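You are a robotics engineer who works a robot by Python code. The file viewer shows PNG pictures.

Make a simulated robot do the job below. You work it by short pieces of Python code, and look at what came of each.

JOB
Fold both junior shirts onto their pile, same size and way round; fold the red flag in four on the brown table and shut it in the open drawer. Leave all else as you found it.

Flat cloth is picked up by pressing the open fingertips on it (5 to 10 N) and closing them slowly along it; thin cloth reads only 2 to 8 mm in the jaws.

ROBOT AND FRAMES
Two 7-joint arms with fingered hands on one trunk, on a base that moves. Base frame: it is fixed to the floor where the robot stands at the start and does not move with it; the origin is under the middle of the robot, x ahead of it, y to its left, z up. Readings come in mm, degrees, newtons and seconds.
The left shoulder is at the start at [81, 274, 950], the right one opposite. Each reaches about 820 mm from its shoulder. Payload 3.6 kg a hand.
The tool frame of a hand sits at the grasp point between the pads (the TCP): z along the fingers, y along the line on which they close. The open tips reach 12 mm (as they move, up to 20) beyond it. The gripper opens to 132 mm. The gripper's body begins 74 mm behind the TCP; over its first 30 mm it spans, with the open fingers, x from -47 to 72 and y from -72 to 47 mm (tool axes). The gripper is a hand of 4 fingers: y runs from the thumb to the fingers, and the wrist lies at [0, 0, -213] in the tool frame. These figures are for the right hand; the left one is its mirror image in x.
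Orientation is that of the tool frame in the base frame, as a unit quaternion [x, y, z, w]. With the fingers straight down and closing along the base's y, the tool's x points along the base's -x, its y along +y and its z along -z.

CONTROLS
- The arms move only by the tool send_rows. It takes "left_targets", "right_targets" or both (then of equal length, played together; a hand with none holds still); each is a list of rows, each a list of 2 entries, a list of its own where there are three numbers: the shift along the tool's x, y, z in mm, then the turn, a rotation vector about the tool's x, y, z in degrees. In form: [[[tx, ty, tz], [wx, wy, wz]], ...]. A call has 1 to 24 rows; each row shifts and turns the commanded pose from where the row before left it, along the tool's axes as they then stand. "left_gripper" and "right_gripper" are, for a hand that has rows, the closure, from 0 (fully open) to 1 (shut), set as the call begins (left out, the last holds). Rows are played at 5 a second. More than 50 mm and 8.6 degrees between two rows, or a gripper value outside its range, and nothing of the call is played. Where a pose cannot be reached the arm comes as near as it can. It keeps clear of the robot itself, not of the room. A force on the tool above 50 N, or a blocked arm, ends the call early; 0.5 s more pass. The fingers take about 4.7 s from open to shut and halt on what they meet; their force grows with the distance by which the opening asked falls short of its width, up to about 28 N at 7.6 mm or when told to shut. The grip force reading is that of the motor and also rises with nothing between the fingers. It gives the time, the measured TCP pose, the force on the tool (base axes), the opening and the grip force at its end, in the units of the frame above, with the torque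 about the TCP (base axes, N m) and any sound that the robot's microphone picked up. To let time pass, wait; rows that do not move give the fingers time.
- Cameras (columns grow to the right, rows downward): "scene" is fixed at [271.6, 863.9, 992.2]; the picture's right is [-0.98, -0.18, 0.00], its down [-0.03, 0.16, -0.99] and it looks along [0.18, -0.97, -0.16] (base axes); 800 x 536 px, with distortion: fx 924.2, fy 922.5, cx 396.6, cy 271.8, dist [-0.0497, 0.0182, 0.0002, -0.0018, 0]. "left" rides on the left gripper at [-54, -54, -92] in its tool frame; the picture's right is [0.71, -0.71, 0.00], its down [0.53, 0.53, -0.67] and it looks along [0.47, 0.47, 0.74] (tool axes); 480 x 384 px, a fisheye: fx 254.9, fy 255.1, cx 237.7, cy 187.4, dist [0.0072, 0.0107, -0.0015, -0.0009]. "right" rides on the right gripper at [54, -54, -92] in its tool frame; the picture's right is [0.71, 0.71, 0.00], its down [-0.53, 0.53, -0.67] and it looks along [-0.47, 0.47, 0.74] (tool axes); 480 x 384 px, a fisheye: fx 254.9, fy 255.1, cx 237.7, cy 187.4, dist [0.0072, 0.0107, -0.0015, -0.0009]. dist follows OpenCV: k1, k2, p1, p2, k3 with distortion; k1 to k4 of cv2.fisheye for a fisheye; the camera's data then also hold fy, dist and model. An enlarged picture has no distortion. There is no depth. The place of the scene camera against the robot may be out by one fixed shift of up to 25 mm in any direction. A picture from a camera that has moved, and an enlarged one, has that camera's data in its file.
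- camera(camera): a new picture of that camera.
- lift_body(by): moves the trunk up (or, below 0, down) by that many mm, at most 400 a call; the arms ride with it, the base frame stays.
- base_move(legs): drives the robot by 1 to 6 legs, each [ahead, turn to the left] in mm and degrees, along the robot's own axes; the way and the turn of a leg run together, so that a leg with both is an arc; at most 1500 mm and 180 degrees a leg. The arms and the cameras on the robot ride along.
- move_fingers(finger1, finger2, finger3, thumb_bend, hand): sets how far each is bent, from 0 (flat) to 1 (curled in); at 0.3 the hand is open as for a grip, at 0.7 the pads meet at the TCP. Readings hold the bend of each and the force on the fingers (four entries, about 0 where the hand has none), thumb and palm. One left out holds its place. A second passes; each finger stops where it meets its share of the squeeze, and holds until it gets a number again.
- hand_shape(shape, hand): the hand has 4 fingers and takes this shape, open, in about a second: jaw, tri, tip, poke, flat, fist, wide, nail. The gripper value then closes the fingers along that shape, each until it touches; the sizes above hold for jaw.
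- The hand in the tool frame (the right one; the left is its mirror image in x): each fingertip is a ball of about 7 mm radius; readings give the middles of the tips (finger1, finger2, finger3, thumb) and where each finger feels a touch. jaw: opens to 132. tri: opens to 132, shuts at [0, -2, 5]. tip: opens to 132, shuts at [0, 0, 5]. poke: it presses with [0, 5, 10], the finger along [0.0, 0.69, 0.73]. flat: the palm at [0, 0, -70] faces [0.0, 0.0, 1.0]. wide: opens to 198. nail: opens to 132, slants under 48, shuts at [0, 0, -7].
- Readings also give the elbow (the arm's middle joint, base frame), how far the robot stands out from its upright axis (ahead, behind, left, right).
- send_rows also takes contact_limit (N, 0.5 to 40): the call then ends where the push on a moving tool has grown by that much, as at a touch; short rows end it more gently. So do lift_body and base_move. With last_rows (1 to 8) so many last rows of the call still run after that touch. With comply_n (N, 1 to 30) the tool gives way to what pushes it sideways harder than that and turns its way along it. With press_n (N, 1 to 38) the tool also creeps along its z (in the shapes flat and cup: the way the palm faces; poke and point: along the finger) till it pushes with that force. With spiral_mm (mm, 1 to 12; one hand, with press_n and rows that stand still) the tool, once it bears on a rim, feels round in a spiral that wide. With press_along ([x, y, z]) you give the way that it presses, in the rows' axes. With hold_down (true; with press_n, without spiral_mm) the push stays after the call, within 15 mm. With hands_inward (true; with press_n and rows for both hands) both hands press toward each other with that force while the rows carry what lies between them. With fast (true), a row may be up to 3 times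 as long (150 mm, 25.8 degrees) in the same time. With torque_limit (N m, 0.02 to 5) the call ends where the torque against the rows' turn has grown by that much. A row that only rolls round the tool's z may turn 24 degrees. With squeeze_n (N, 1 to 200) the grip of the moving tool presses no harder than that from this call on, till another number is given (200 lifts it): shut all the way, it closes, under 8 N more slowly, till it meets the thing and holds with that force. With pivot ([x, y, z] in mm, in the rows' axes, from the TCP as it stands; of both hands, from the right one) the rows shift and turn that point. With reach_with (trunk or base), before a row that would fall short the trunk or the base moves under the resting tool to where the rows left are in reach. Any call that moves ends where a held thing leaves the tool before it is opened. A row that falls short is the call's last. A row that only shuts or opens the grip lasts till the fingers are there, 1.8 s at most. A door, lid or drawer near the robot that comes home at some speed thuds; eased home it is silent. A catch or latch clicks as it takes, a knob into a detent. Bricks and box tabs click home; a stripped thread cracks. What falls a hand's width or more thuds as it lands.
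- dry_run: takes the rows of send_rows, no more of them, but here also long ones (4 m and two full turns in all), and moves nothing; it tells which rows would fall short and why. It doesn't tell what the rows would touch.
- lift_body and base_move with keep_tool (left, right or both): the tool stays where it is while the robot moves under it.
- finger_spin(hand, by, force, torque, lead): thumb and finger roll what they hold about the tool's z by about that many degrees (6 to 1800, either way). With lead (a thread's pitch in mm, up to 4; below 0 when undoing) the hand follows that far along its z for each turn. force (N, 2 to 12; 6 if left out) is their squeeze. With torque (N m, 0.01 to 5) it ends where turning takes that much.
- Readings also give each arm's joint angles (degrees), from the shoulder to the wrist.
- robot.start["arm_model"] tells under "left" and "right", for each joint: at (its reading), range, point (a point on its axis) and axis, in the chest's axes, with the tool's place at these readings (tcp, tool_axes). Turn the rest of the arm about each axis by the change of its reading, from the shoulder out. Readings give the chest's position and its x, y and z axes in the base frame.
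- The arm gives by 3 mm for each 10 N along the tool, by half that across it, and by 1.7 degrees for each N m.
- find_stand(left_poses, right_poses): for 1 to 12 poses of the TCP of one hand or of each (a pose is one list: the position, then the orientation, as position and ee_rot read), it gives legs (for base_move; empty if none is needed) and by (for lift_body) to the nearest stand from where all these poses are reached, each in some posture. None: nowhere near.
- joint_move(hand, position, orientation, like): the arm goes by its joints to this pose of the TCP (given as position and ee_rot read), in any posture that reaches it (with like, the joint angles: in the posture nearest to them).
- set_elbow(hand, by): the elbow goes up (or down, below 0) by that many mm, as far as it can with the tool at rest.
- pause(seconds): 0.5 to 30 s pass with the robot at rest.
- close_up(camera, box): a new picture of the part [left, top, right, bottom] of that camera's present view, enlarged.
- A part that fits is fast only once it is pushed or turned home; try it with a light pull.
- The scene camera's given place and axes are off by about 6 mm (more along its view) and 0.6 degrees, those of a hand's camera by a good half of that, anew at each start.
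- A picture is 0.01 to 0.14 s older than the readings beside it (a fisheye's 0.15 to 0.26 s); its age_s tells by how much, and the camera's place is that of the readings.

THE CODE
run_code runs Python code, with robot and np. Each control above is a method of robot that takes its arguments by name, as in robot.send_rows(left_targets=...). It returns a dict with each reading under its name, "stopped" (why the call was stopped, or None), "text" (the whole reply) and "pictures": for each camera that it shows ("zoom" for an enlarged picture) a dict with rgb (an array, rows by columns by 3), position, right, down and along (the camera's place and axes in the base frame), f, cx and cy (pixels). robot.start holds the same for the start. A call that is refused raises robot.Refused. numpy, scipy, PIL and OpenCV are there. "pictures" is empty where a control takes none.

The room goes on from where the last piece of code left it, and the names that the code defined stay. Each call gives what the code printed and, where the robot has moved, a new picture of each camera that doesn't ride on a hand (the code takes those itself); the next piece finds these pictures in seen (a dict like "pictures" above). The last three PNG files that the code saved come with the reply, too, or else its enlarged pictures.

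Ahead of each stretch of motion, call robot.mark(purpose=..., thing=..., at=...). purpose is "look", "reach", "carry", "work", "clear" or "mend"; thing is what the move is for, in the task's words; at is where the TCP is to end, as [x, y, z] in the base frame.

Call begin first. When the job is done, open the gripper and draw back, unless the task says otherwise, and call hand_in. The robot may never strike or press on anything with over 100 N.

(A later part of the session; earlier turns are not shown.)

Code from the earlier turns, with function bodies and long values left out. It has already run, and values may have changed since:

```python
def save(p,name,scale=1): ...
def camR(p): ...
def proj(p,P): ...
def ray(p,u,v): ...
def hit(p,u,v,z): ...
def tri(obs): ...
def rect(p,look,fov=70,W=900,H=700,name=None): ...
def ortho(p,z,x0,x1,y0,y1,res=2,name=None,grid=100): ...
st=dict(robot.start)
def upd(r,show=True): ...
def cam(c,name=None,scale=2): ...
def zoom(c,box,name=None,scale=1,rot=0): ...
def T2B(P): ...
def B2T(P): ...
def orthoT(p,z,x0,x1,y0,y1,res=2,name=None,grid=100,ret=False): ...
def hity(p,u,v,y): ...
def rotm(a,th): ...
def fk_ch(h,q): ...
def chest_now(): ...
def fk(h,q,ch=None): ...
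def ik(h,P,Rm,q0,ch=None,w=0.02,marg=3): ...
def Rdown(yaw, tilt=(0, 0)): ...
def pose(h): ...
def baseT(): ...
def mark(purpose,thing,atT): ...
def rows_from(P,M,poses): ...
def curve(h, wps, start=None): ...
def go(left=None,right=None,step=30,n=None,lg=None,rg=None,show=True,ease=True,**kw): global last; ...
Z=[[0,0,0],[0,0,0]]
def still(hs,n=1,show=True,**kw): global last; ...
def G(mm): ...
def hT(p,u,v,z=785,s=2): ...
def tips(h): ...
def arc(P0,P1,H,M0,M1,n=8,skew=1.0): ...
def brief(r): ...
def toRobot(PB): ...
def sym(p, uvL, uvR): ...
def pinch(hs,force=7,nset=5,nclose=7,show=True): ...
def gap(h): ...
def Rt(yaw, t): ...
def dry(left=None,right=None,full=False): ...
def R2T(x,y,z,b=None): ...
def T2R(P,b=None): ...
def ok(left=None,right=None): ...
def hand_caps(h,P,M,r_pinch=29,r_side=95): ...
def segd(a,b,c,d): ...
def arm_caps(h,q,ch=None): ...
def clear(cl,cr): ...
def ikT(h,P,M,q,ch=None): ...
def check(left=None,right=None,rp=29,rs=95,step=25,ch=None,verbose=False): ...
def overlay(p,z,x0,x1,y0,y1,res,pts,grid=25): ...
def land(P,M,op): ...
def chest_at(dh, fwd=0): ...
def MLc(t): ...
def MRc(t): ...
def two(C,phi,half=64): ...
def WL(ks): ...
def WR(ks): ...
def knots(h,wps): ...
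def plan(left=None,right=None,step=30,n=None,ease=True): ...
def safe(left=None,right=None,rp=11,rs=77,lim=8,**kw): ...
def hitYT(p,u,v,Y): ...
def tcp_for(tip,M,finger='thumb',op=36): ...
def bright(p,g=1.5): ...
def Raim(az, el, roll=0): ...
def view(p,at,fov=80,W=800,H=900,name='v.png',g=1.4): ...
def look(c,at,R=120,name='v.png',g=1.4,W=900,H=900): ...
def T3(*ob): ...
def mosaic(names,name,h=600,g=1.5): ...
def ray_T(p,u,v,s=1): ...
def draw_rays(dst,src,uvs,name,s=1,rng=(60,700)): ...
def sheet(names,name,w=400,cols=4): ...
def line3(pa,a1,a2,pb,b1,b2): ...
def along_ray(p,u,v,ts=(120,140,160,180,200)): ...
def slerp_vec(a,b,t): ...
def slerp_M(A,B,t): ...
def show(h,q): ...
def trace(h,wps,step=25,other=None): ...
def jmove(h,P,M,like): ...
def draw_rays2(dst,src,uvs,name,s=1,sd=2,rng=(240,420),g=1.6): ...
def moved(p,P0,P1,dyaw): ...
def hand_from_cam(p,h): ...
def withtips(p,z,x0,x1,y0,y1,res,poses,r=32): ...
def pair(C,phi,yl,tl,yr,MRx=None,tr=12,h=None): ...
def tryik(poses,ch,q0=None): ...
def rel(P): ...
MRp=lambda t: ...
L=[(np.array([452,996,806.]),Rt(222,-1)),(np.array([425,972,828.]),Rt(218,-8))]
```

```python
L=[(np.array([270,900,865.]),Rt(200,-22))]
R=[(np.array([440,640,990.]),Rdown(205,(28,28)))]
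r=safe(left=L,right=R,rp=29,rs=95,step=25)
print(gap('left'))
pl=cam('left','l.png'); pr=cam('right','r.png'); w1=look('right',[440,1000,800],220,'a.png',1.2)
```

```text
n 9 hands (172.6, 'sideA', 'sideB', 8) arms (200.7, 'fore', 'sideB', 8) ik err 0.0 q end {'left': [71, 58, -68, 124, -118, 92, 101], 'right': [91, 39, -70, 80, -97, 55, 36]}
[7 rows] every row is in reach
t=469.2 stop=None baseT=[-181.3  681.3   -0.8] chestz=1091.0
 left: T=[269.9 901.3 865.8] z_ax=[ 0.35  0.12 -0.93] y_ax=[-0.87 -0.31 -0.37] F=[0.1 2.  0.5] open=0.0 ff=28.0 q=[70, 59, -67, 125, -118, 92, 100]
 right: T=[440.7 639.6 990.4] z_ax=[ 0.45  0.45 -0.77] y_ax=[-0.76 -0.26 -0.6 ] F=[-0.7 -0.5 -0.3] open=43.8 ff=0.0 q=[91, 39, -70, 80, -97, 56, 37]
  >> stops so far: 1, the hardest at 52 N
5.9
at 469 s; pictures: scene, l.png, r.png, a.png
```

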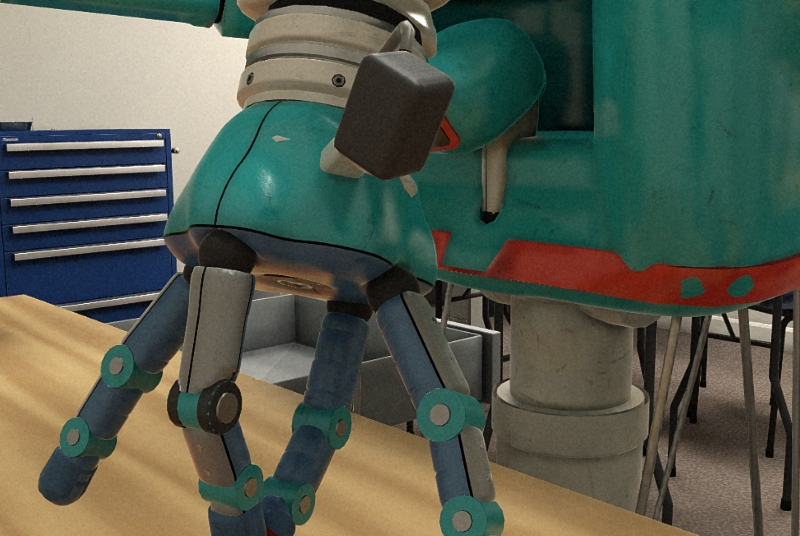

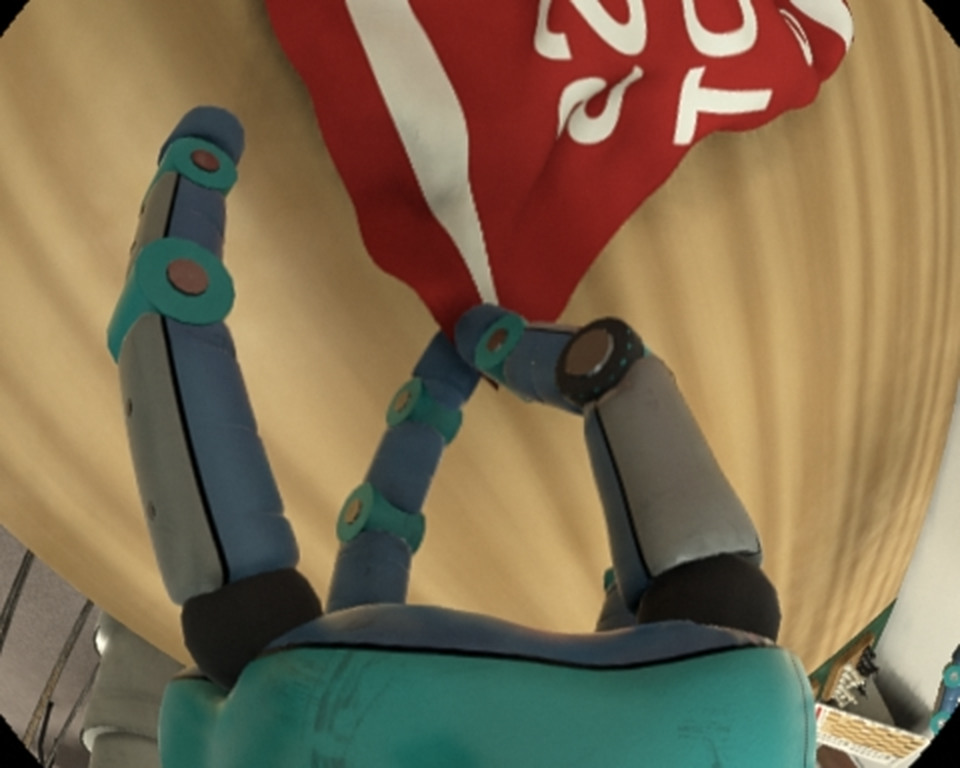

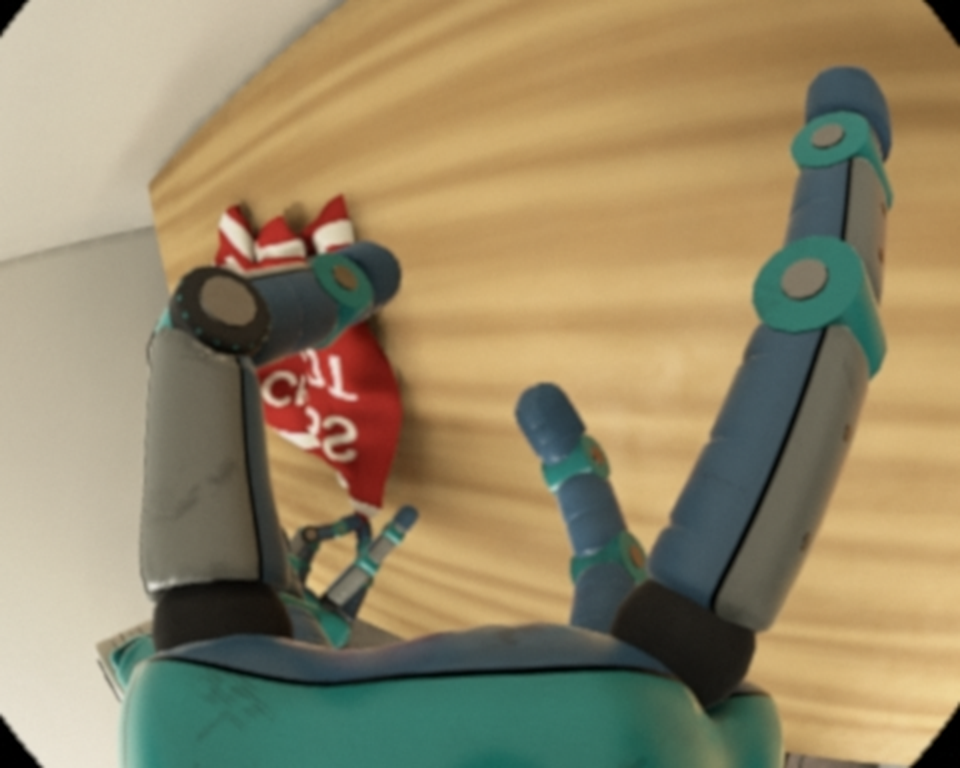

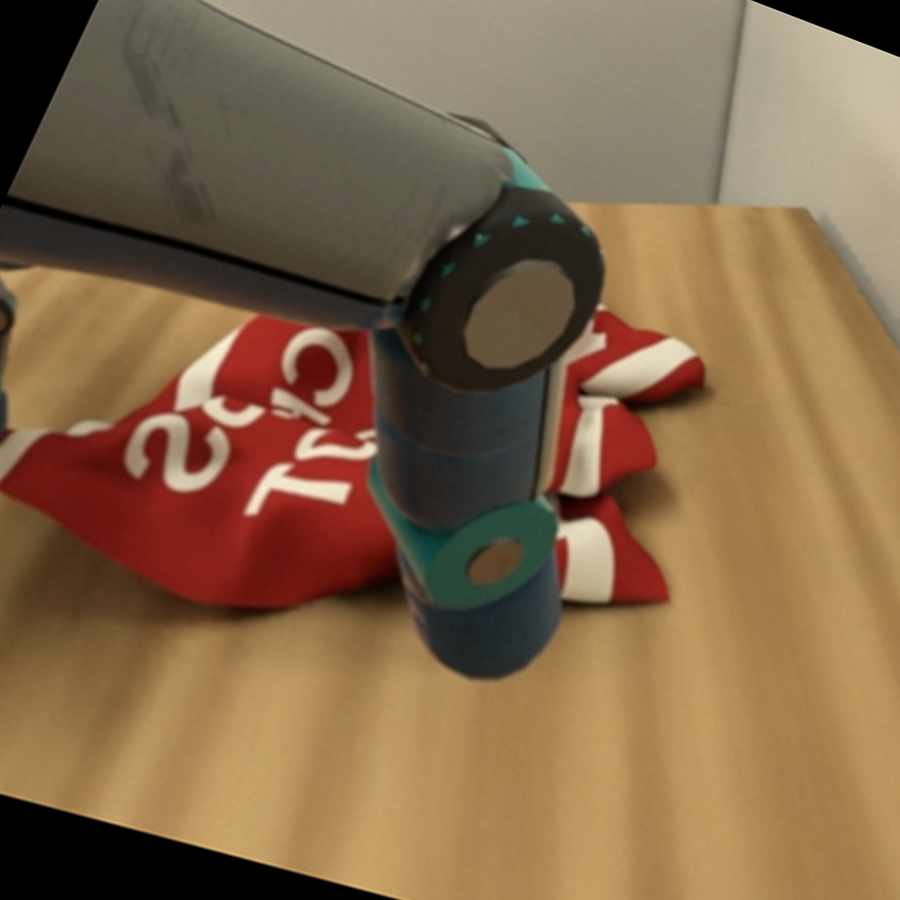

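```python
print('B',hT(w1,668,600,785,1),hT(w1,612,601,785,1),hT(w1,563,600,785,1),hT(w1,270,607,785,1),hT(w1,610,497,790,1))
PL,ML=pose('left')
look('left',PL,40,'a.png',1.5); look('right',PL,80,'b.png',1.4); print(st['left_fingertips'],st['left_finger forces'])
orthoT(pr,785,200,700,820,1320,0.6,'o.png',50);
```

```text
B [537.4 912.3 785. ] [513.7 910.3 785. ] [493.1 909.7 785. ] [370.3 898.2 785. ] [517.2 979.  790. ]
[[-75.5, 1.0, 3.9], [-0.4, 4.8, 6.1], [77.7, -0.5, 2.8], [0.8, -1.1, 3.9]] [0.0, 0.0, 0.0, 0.0, 0.0, 0.0]
at 469 s; pictures: a.png, b.png, o.png
```

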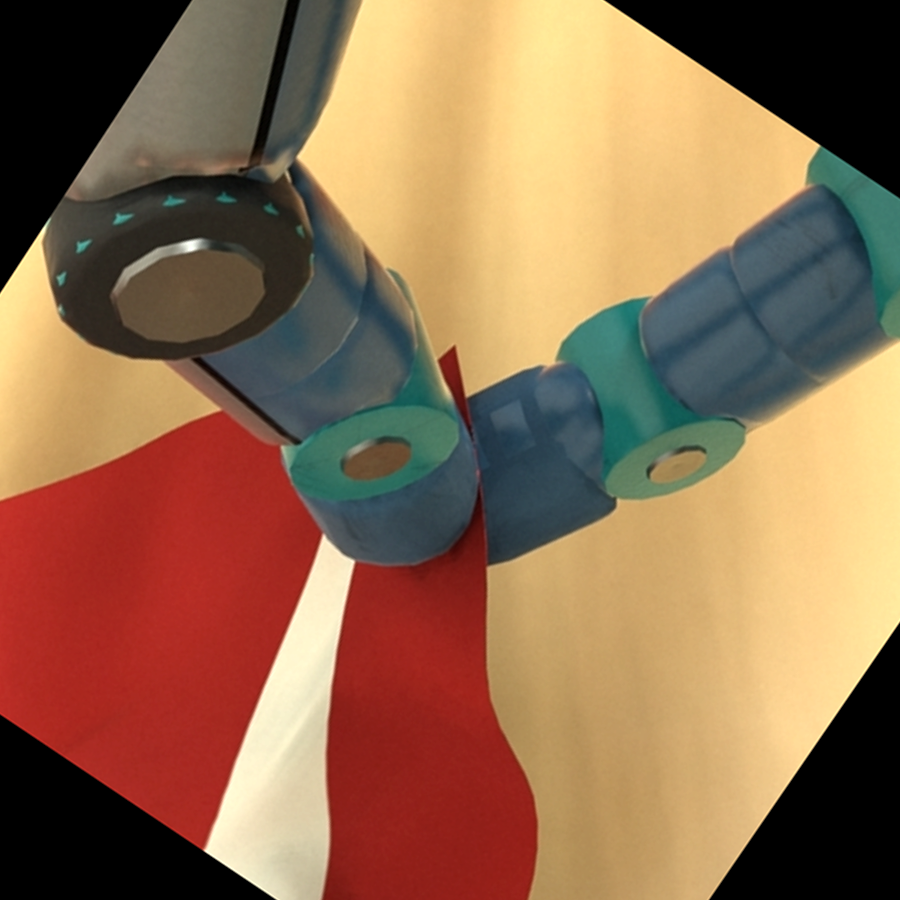

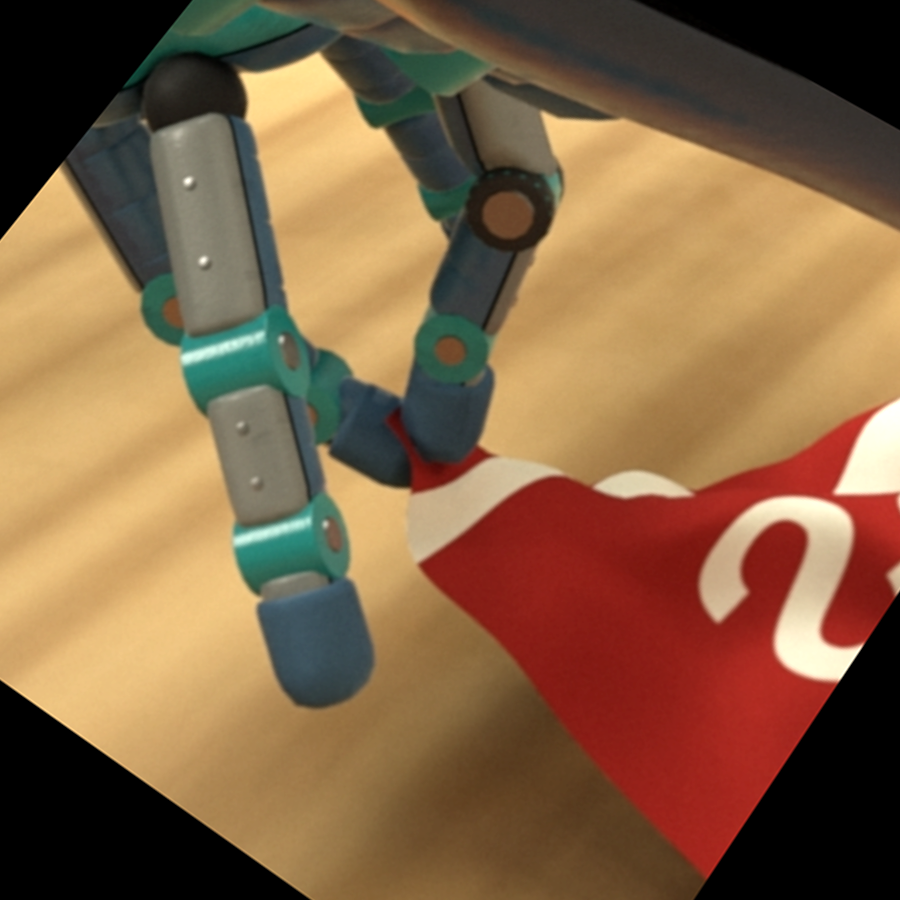

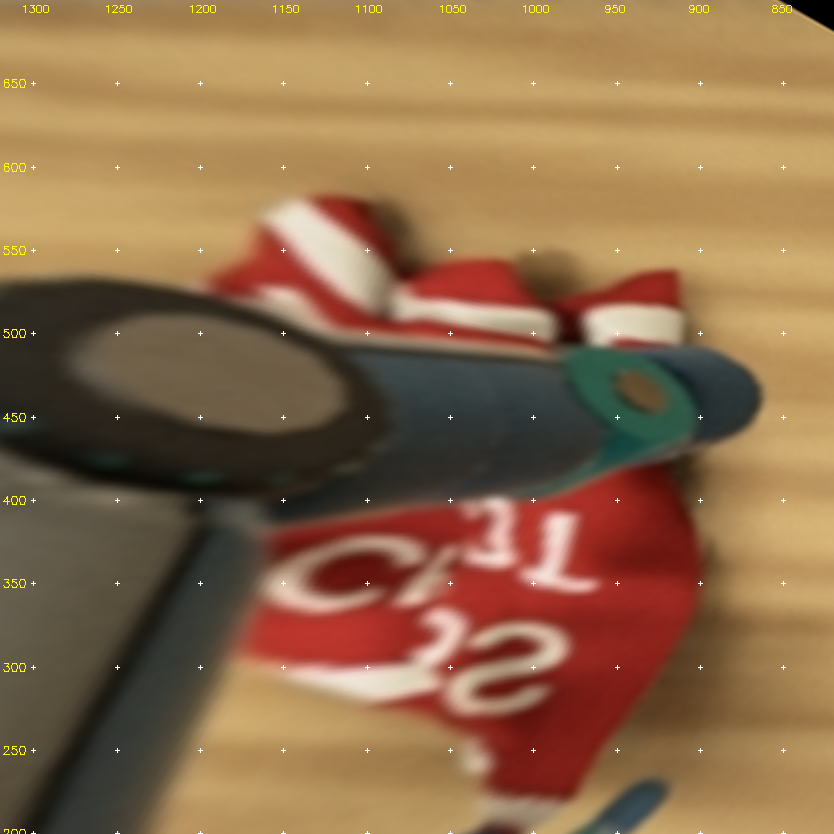

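```python
am=robot.start['arm_model']
print([j['range'] for j in am['right']['joints']] if 'joints' in am['right'] else am['right'].keys())
print([j['range'] for j in am['left']['joints']] if 'joints' in am['left'] else '')
PL,ML=pose('left');PR,MR=pose('right')
for dh in (30,36,42):
    ch,b=chest_at(dh,-8); print('---',b)
    seq=[((PL,ML),(PR,MR)),((np.array([220,870,862.]),Rt(200,-20)),(np.array([440,750,950.]),Rdown(255,(15,15)))),((np.array([170,840,860.]),Rt(200,-18)),(np.array([430,860,870.]),Rdown(315))),((np.array([170,840,860.]),Rt(200,-18)),(np.array([430,865,794.]),Rdown(315)))]
    tryik(seq,ch)
```

```text
dict_keys(['at', 'range', 'point', 'axis', 'slides', 'tcp', 'tool_axes'])

--- [-184.05  659.74   29.2 ]
 left [270. 901. 866.] e=0.0/0.0 q=[84, 22, -72, 89, -118, 83, 74] right [441. 640. 990.] e=0.0/0.0 q=[79, 87, -69, 117, -104, 54, 61] clr 187
 left [220. 870. 862.] e=0.0/0.0 q=[83, 23, -72, 99, -118, 88, 83] right [440. 750. 950.] e=0.0/0.0 q=[89, 58, -76, 91, -95, 71, 7] clr 124
 left [170. 840. 860.] e=0.0/0.0 q=[82, 22, -73, 109, -117, 93, 92] right [430. 860. 870.] e=0.0/0.0 q=[92, 13, -75, 22, -89, 87, -79] clr 162
 left [170. 840. 860.] e=0.0/0.0 q=[82, 22, -73, 109, -117, 93, 92] right [430. 865. 794.] e=4.2/1.2 q=[87, 6, -78, 11, -88, 79, -85] clr 164
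--- [-181.77  655.88   35.2 ]
 left [270. 901. 866.] e=0.0/0.0 q=[86, 15, -72, 81, -118, 81, 68] right [441. 640. 990.] e=0.0/0.0 q=[79, 97, -72, 123, -104, 51, 65] clr 187
 left [220. 870. 862.] e=0.0/0.0 q=[85, 16, -73, 93, -118, 86, 78] right [440. 750. 950.] e=0.0/0.0 q=[88, 68, -78, 99, -94, 70, 12] clr 124
 left [170. 840. 860.] e=0.0/0.0 q=[84, 16, -73, 103, -117, 91, 87] right [430. 860. 870.] e=0.0/0.0 q=[89, 31, -78, 48, -86, 85, -66] clr 162
 left [170. 840. 860.] e=0.0/0.0 q=[84, 16, -73, 103, -117, 91, 87] right [430. 865. 794.] e=0.0/0.0 q=[83, 25, -80, 40, -88, 79, -69] clr 164
--- [-179.11  652.28   41.2 ]
 left [270. 901. 866.] e=0.0/0.0 q=[88, 8, -72, 73, -117, 79, 62] right [441. 640. 990.] e=0.0/0.0 q=[80, 109, -77, 129, -104, 48, 67] clr 187
 left [220. 870. 862.] e=0.0/0.0 q=[87, 10, -73, 87, -117, 84, 72] right [440. 750. 950.] e=0.0/0.0 q=[89, 78, -81, 106, -94, 68, 16] clr 124
 left [170. 840. 860.] e=0.0/0.0 q=[85, 11, -73, 98, -117, 89, 81] right [430. 860. 870.] e=0.0/0.0 q=[87, 44, -81, 63, -84, 83, -58] clr 162
 left [170. 840. 860.] e=0.0/0.0 q=[85, 11, -73, 98, -117, 89, 81] right [430. 865. 794.] e=0.0/0.0 q=[81, 38, -83, 57, -87, 76, -60] clr 164
at 469 s; pictures: none, as the robot has not moved
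```

```python
mark('reach','red flag',[430,865,795])
r=upd(robot.base_move(legs=[[2,35]],keep_tool='both'))
L=[(np.array([220,870,862.]),Rt(198,-20)),(np.array([175,842,860.]),Rt(195,-18))]
R=[(np.array([440,730,960.]),Rdown(255,(15,15))),(np.array([455,820,920.]),Rdown(305,(0,8)))]
if not r['stopped']:
    r=safe(left=L,right=R,rp=29,rs=95,step=25,rg=G(46))
print(gap('left'))
pr=cam('right','r.png'); orthoT(pr,785,200,620,720,1160,0.5,'o.png',20);
```

```text
t=475.3 stop=None baseT=[-157.5  649.2   33.8] chestz=1091.2
 left: T=[268.5 900.  865.5] z_ax=[ 0.35  0.12 -0.93] y_ax=[-0.87 -0.32 -0.37] F=[-1.2  1.9 -0.2] open=0.0 ff=28.3 q=[84, 20, -72, 90, -118, 83, 73]
 right: T=[438.8 639.1 989.8] z_ax=[ 0.45  0.45 -0.77] y_ax=[-0.76 -0.27 -0.6 ] F=[-0.6 -0.3 -0.6] open=43.8 ff=0.1 q=[75, 96, -66, 127, -106, 55, 68]
  >> stops so far: 1, the hardest at 52 N
n 18 hands (113.2, 'sideA', 'sideB', 8) arms (185.5, 'fore', 'sideB', 5) ik err 0.0 q end {'left': [83, 21, -73, 109, -117, 90, 84], 'right': [88, 44, -74, 65, -84, 83, -52]}
[15 rows] every row is in reach
t=480.1 stop=None baseT=[-157.5  649.2   33.8] chestz=1089.9
 left: T=[174.8 841.9 860.1] z_ax=[ 0.3   0.08 -0.95] y_ax=[-0.92 -0.24 -0.31] F=[-1.   1.5 -0.4] open=0.0 ff=28.5 q=[83, 21, -73, 110, -117, 91, 85]
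 right: T=[454.4 819.2 920.3] z_ax=[-0.    0.14 -0.99] y_ax=[ 0.57 -0.81 -0.12] F=[-0.4 -0.8 -0.1] open=45.5 ff=0.1 q=[89, 44, -74, 66, -84, 83, -52]
  >> stops so far: 1, the hardest at 52 N
5.9
at 480 s; pictures: scene, r.png, o.png
```

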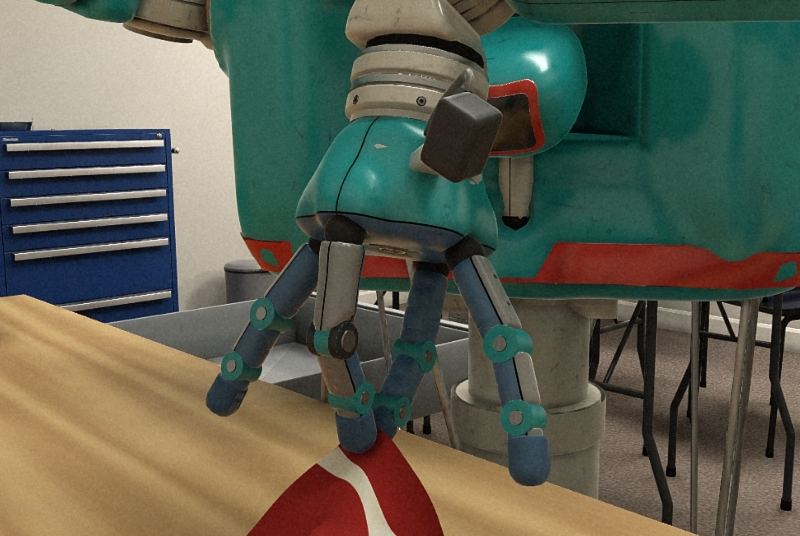

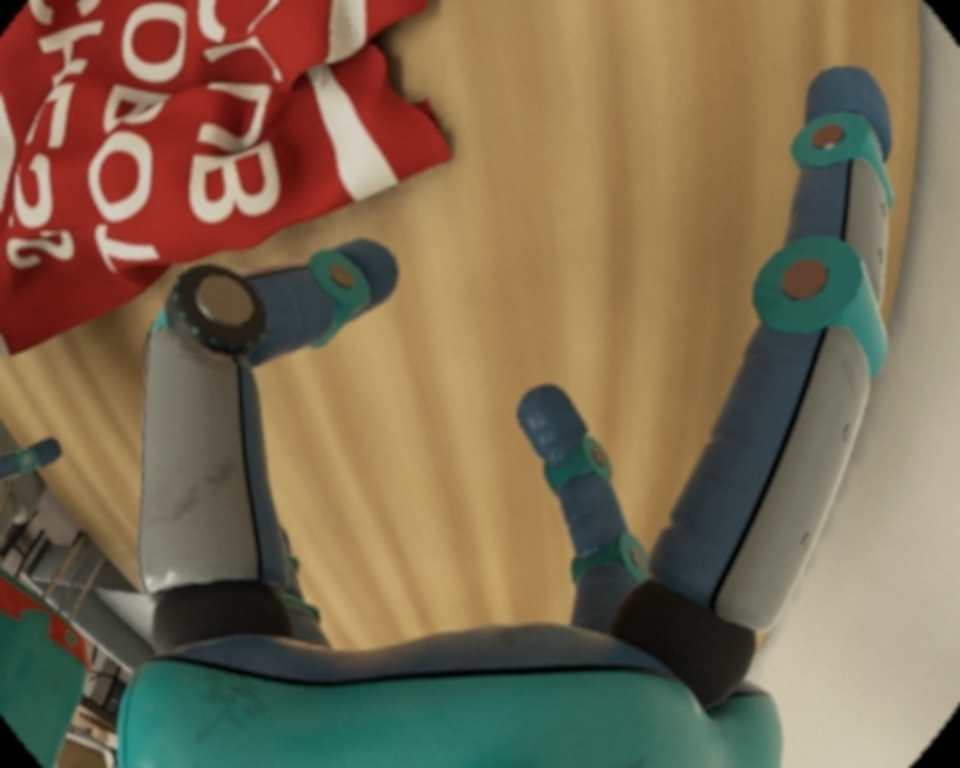

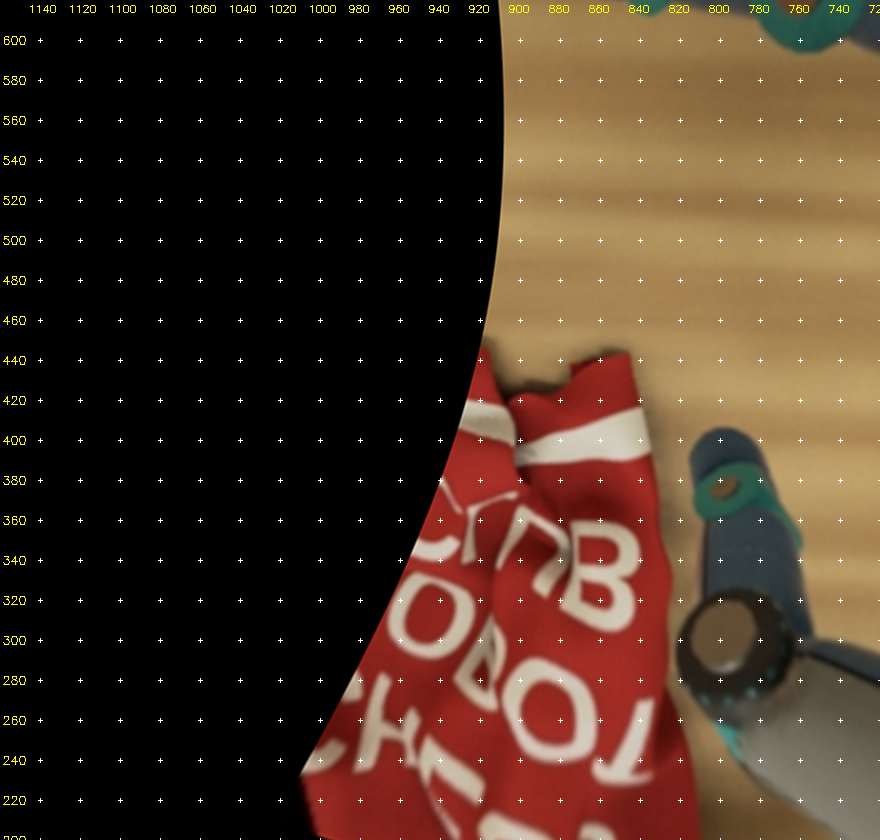

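```python
w2=look('right',[430,865,788],70,'a.png',1.4)
R=[(np.array([440,862,852.]),Rdown(318,(0,2)))]
r=safe(right=R,rp=29,rs=95,step=20)
pr=cam('right','r.png'); w3=look('right',[430,865,788],70,'b.png',1.4)
```

```text
n 3 hands (159.5, 'thumb', 'sideB', 1) arms (186.7, 'palm', 'fore', 2) ik err 0.0 q end {'left': [83, 21, -73, 110, -117, 91, 85], 'right': [87, 29, -78, 49, -87, 82, -67]}
[2 rows] every row is in reach
t=481.6 stop=None baseT=[-157.5  649.2   33.8] chestz=1089.9
 left: T=[175.3 842.6 860. ] z_ax=[ 0.3   0.08 -0.95] y_ax=[-0.92 -0.24 -0.31] F=[-1.   1.5 -0.2] open=0.0 ff=28.1 q=[83, 21, -73, 110, -117, 90, 84]
 right: T=[439.9 861.8 851.4] z_ax=[-0.    0.03 -1.  ] y_ax=[ 0.74 -0.67 -0.02] F=[-0.5 -0.7 -0.1] open=45.5 ff=0.1 q=[87, 29, -78, 49, -87, 83, -67]
  >> stops so far: 1, the hardest at 52 N
at 482 s; pictures: scene, a.png, r.png, b.png
```

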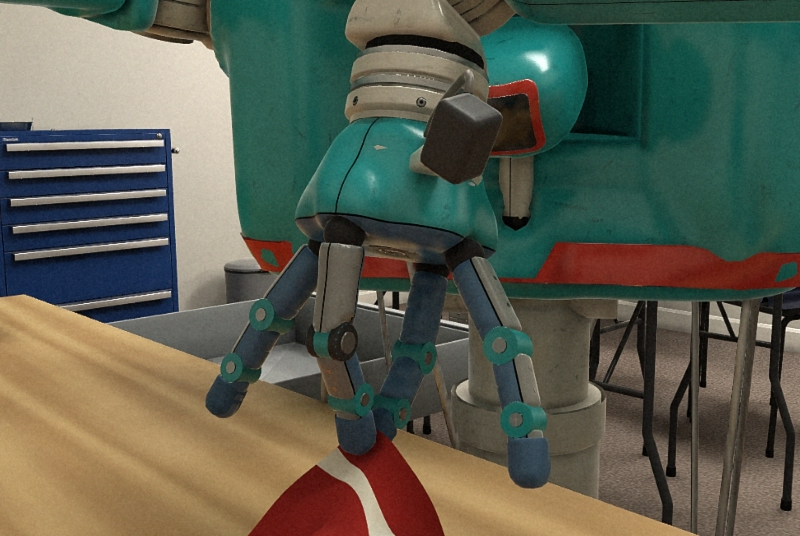

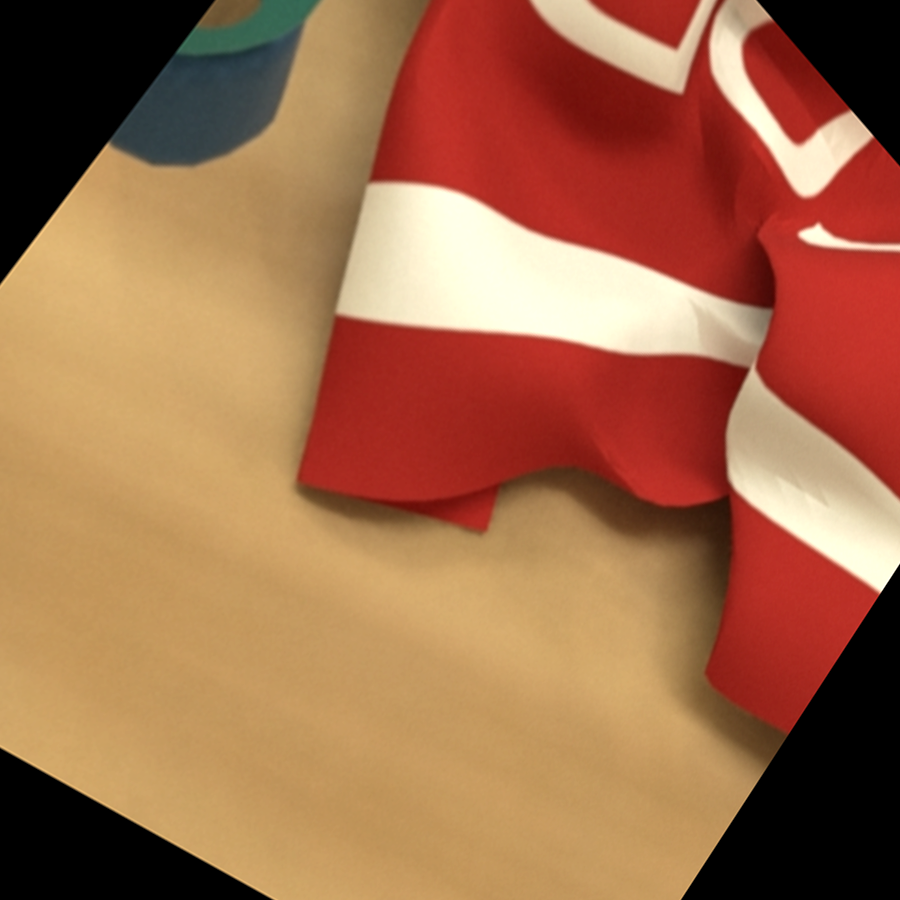

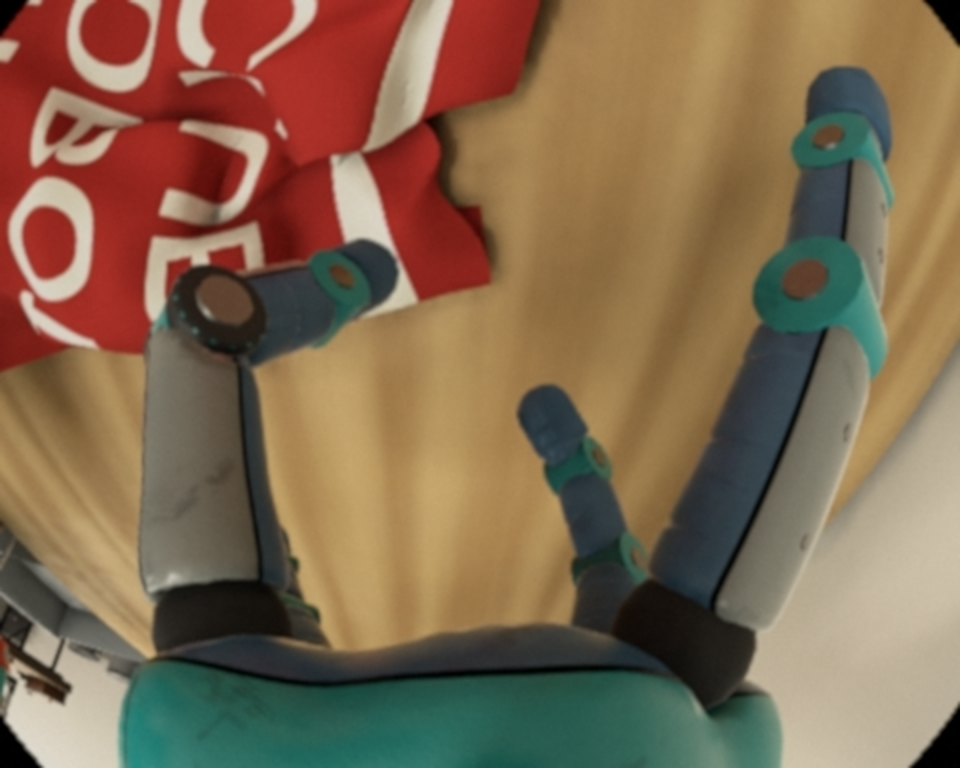

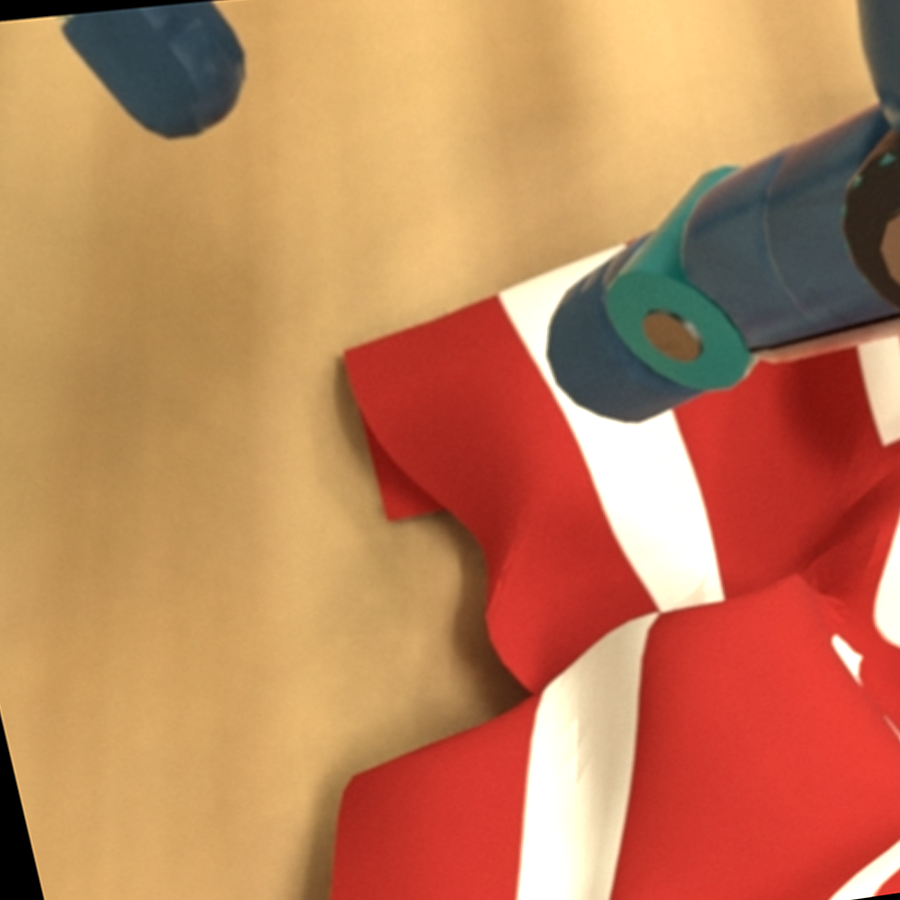

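```python
print('fold',T3((w2,299,483,1),(w3,345,351,1)),'true',T3((w2,486,531,1),(w3,389,520,1)),'stripe',T3((w2,336,315,1),(w3,498,295,1)),'pleat',T3((w2,706,675,1),(w3,350,778,1)),T3((w2,753,367,1),(w3,660,611,1)))
mark('work','red flag',[420,940,800])
Mt=Rt(315,12); off=Mt@np.array([0,-29,5.])
T0=np.array([412,884,793.]); T1=T0+72*np.array([np.cos(np.radians(100)),np.sin(np.radians(100)),0])
print(T0-off,T1-off)
dry(right=[(T0-off,Mt),(T1-off-[0,0,5],Mt)]); check(right=[(T0-off,Mt),(T1-off-[0,0,5],Mt)])
```

```text
fold (array([445. , 846.2, 788.8]), array([0.5, 0.5])) true (array([439.7, 875.6, 787.9]), array([0.5, 0.5])) stripe (array([419.7, 840.8, 793.6]), array([0.6, 0.6])) pleat (array([446.6, 914. , 796.1]), array([0.7, 0.7])) (array([406.7, 900.5, 814.7]), array([0.7, 0.7]))
[431.32 864.68 803.92] [418.82 935.58 803.92]
[4 rows] right hand would fall short: row 4 (row 4: the arm is stretched; short by 36.0 mm and 0.0 degrees; the last pose is in reach with the trunk moved by -150.0 mm; with reach_with the robot looks for a place from which the rows are in reach)
n 6 hands (137.5, 'thumb', 'palm', 3) arms (53.7, 'palm', 'fore', 5) ik err 13.0 q end {'left': [83, 21, -73, 110, -117, 90, 84], 'right': [90, 0, -86, 11, -93, 79, -72]}
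at 482 s; pictures: scene
```

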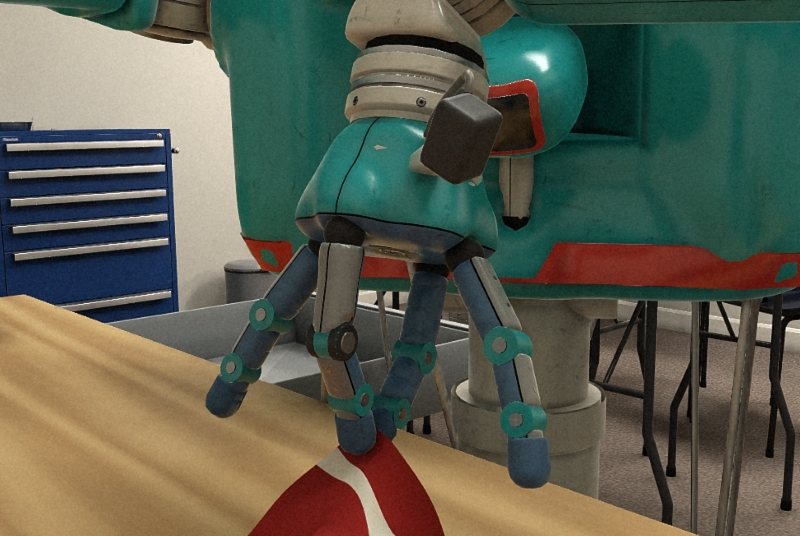

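```python
Mt=Rt(300,-26); off=Mt@np.array([0,29,5.])
T0=np.array([416,884,793.]); T1=T0+70*np.array([np.cos(np.radians(100)),np.sin(np.radians(100)),0])
print(T0-off,T1-off)
W=[(T0-off+[0,0,22],Mt),(T0-off,Mt),(T1-off-[0,0,5],Mt)]
r=dry(right=W); c=check(right=W)
if r['text'].startswith('every') and c>20:
    go(right=W[:2],step=16,show=False)
    dn=(Mt.T@np.array([0,0,-1.])).tolist()
    still(['right'],3,press_n=3,press_along=dn)
    pr=cam('right','r.png')
```

```text
[404.06 904.67 810.21] [391.91 973.61 810.21]
[7 rows] every row is in reach
n 10 hands (103.7, 'thumb', 'sideB', 5) arms (99.5, 'palm', 'fore', 9) ik err 1.3 q end {'left': [83, 21, -73, 110, -117, 90, 84], 'right': [84, 7, -66, 13, -75, 71, -72]}
t=485.4 stop=None baseT=[-157.5  649.2   33.8] chestz=1089.9
 left: T=[175.2 842.7 859.9] z_ax=[ 0.3   0.08 -0.95] y_ax=[-0.92 -0.24 -0.31] F=[-1.2  1.5 -0.2] open=0.0 ff=28.5 q=[83, 21, -73, 110, -117, 90, 84]
 right: T=[403.7 905.3 808.1] z_ax=[-0.22  0.38 -0.9 ] y_ax=[ 0.46 -0.78 -0.44] F=[ 0.2 -0.6  1.8] open=45.5 ff=0.1 q=[76, 30, -68, 52, -78, 68, -57]
  >> stops so far: 1, the hardest at 52 N
at 485 s; pictures: scene, r.png
```

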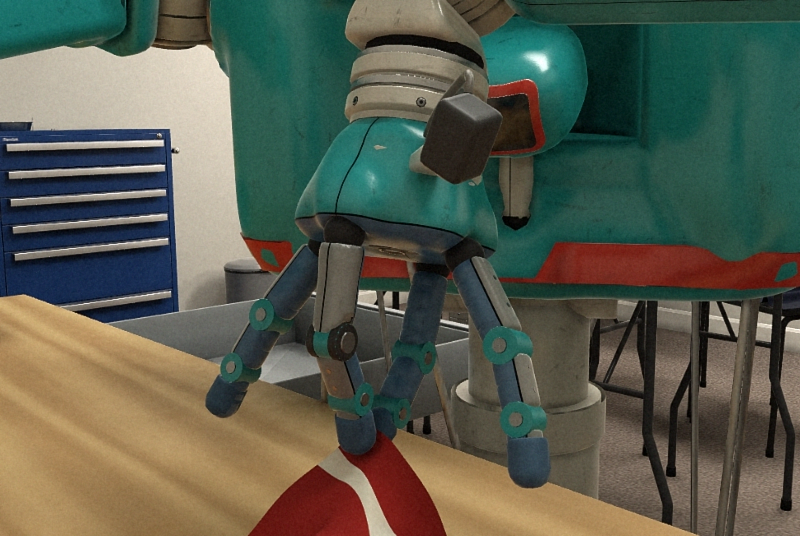

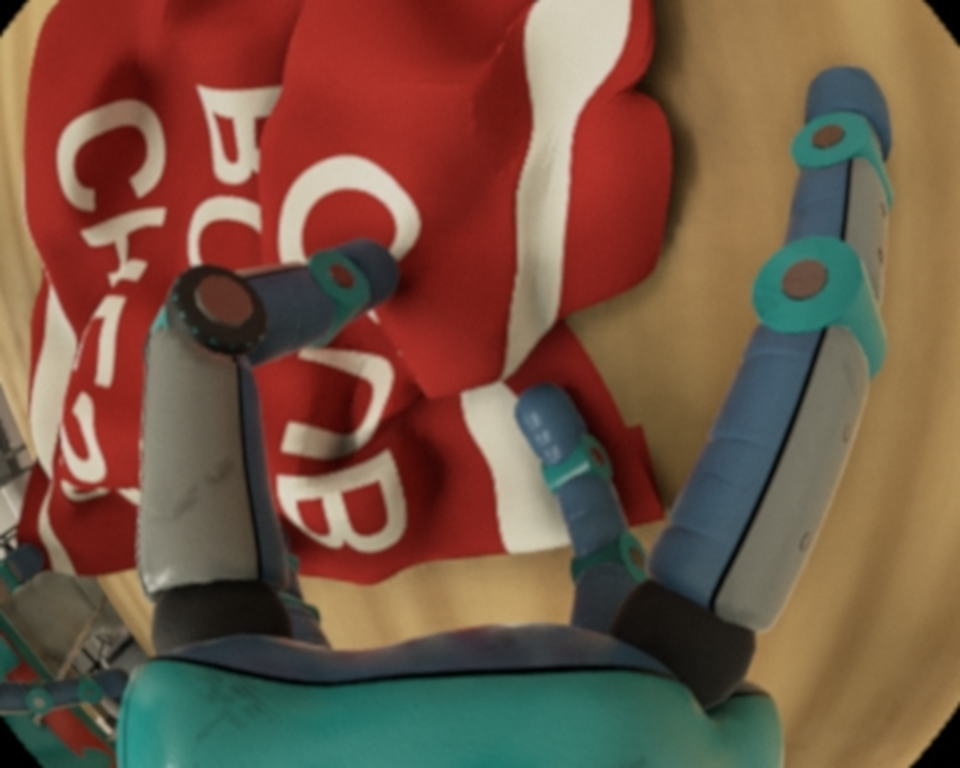

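```python
P,M=pose('right')
d=68*np.array([np.cos(np.radians(102)),np.sin(np.radians(102)),0])
r=go(right=[(P+d,Rt(298,-27))],n=8,ease=False,press_n=3,press_along=dn)
pr=cam('right','r.png'); orthoT(pr,786,200,560,760,1120,0.45,'o.png',20);
```

```text
t=487.6 stop=None baseT=[-157.5  649.2   33.8] chestz=1089.9
 left: T=[175.2 842.4 860. ] z_ax=[ 0.3   0.08 -0.95] y_ax=[-0.92 -0.24 -0.31] F=[-1.   1.5 -0.3] open=0.0 ff=28.1 q=[83, 21, -73, 110, -117, 90, 84]
 right: T=[390.2 971.1 810.7] z_ax=[-0.22  0.4  -0.89] y_ax=[ 0.42 -0.79 -0.45] F=[-0.1 -1.6  3.6] open=46.1 ff=0.1 q=[82, 14, -67, 26, -77, 69, -63]
  >> stops so far: 1, the hardest at 52 N
at 488 s; pictures: scene, r.png, o.png
```

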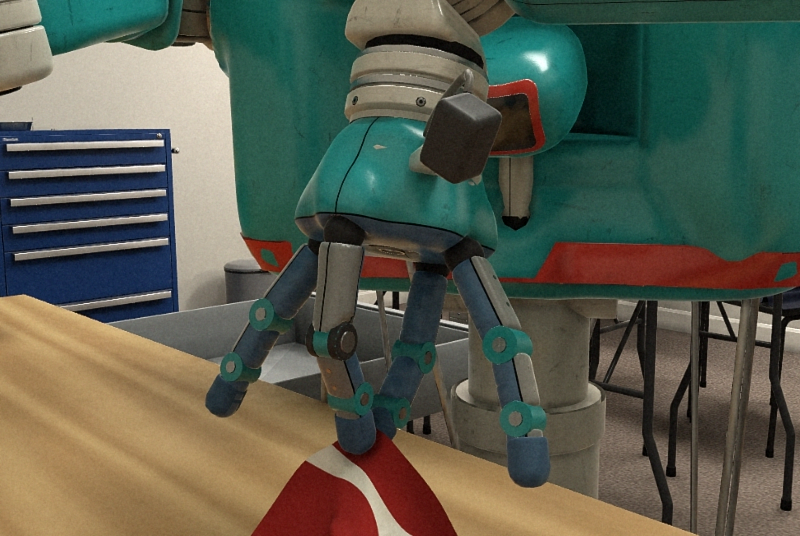

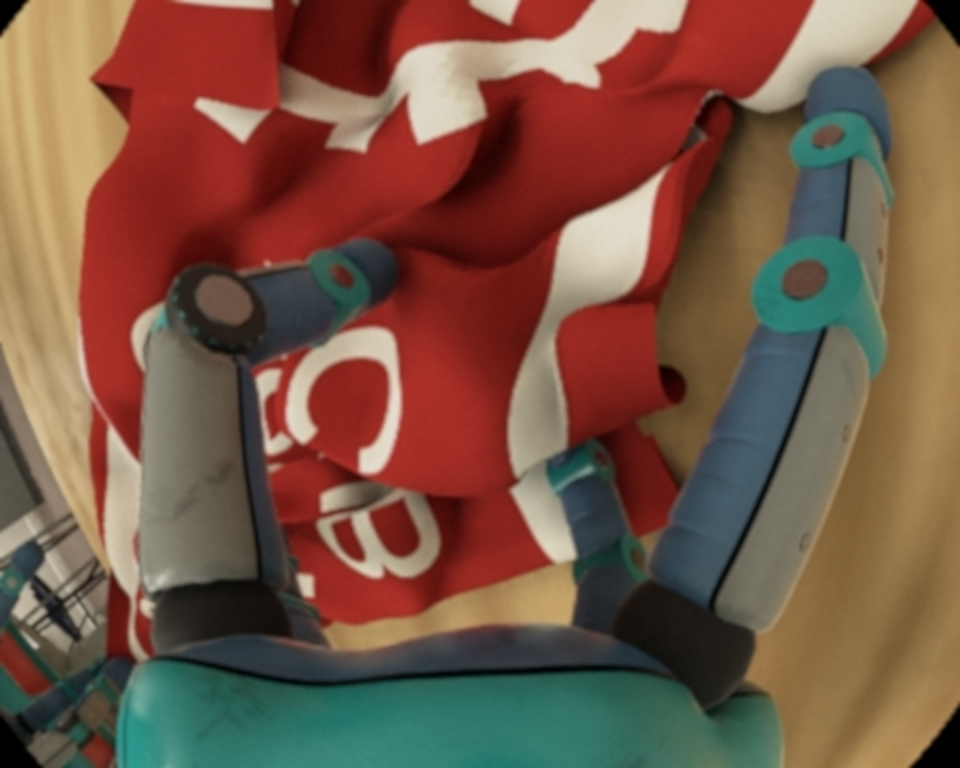

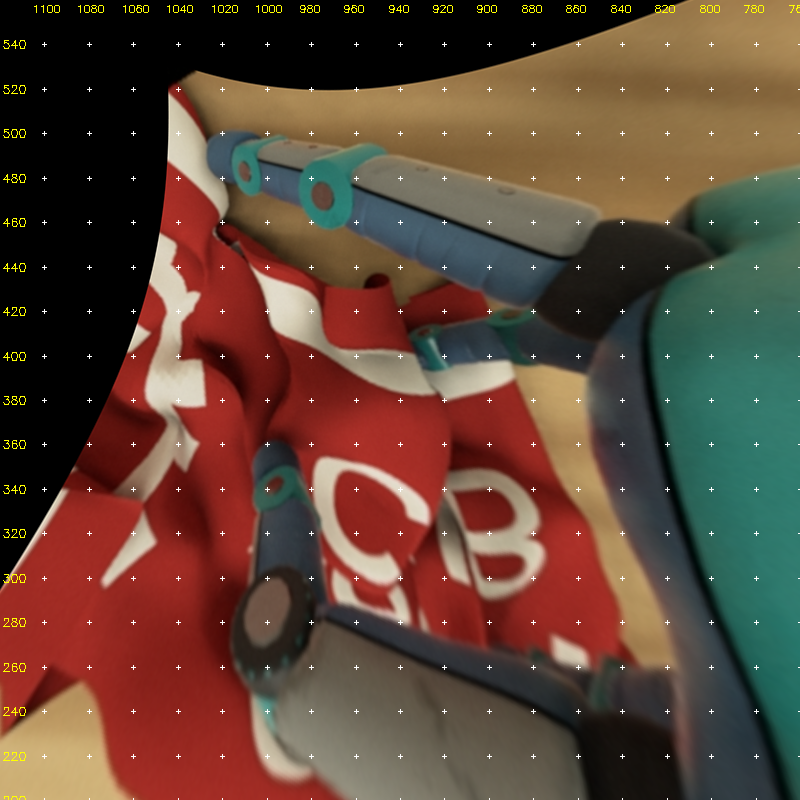

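```python
mark('reach','red flag',[425,865,795])
P,M=pose('right')
r=go(right=[(P-d*0.72,Rt(300,-26))],n=5,ease=False,press_n=3,press_along=dn,show=False)
P,M=pose('right')
r=go(right=[(P+[4,-14,16],M),(np.array([432,868,848.]),Rdown(320))],step=18)
pr=cam('right','r.png'); w4=look('right',[425,865,788],70,'b.png',1.4); orthoT(pr,788,330,510,780,960,0.22,'o.png',20);
```

```text
t=491.8 stop=None baseT=[-157.5  649.2   33.8] chestz=1089.9
 left: T=[175.1 843.  859.9] z_ax=[ 0.3   0.08 -0.95] y_ax=[-0.92 -0.24 -0.31] F=[-1.3  1.5 -0.1] open=0.0 ff=28.1 q=[83, 21, -73, 110, -117, 90, 84]
 right: T=[431.4 868.1 848.9] z_ax=[-0.   -0.01 -1.  ] y_ax=[ 0.77 -0.64  0.  ] F=[-0.3 -0.3  0. ] open=45.5 ff=0.0 q=[88, 27, -79, 47, -87, 84, -69]
  >> stops so far: 1, the hardest at 52 N
at 492 s; pictures: scene, r.png, b.png, o.png
```

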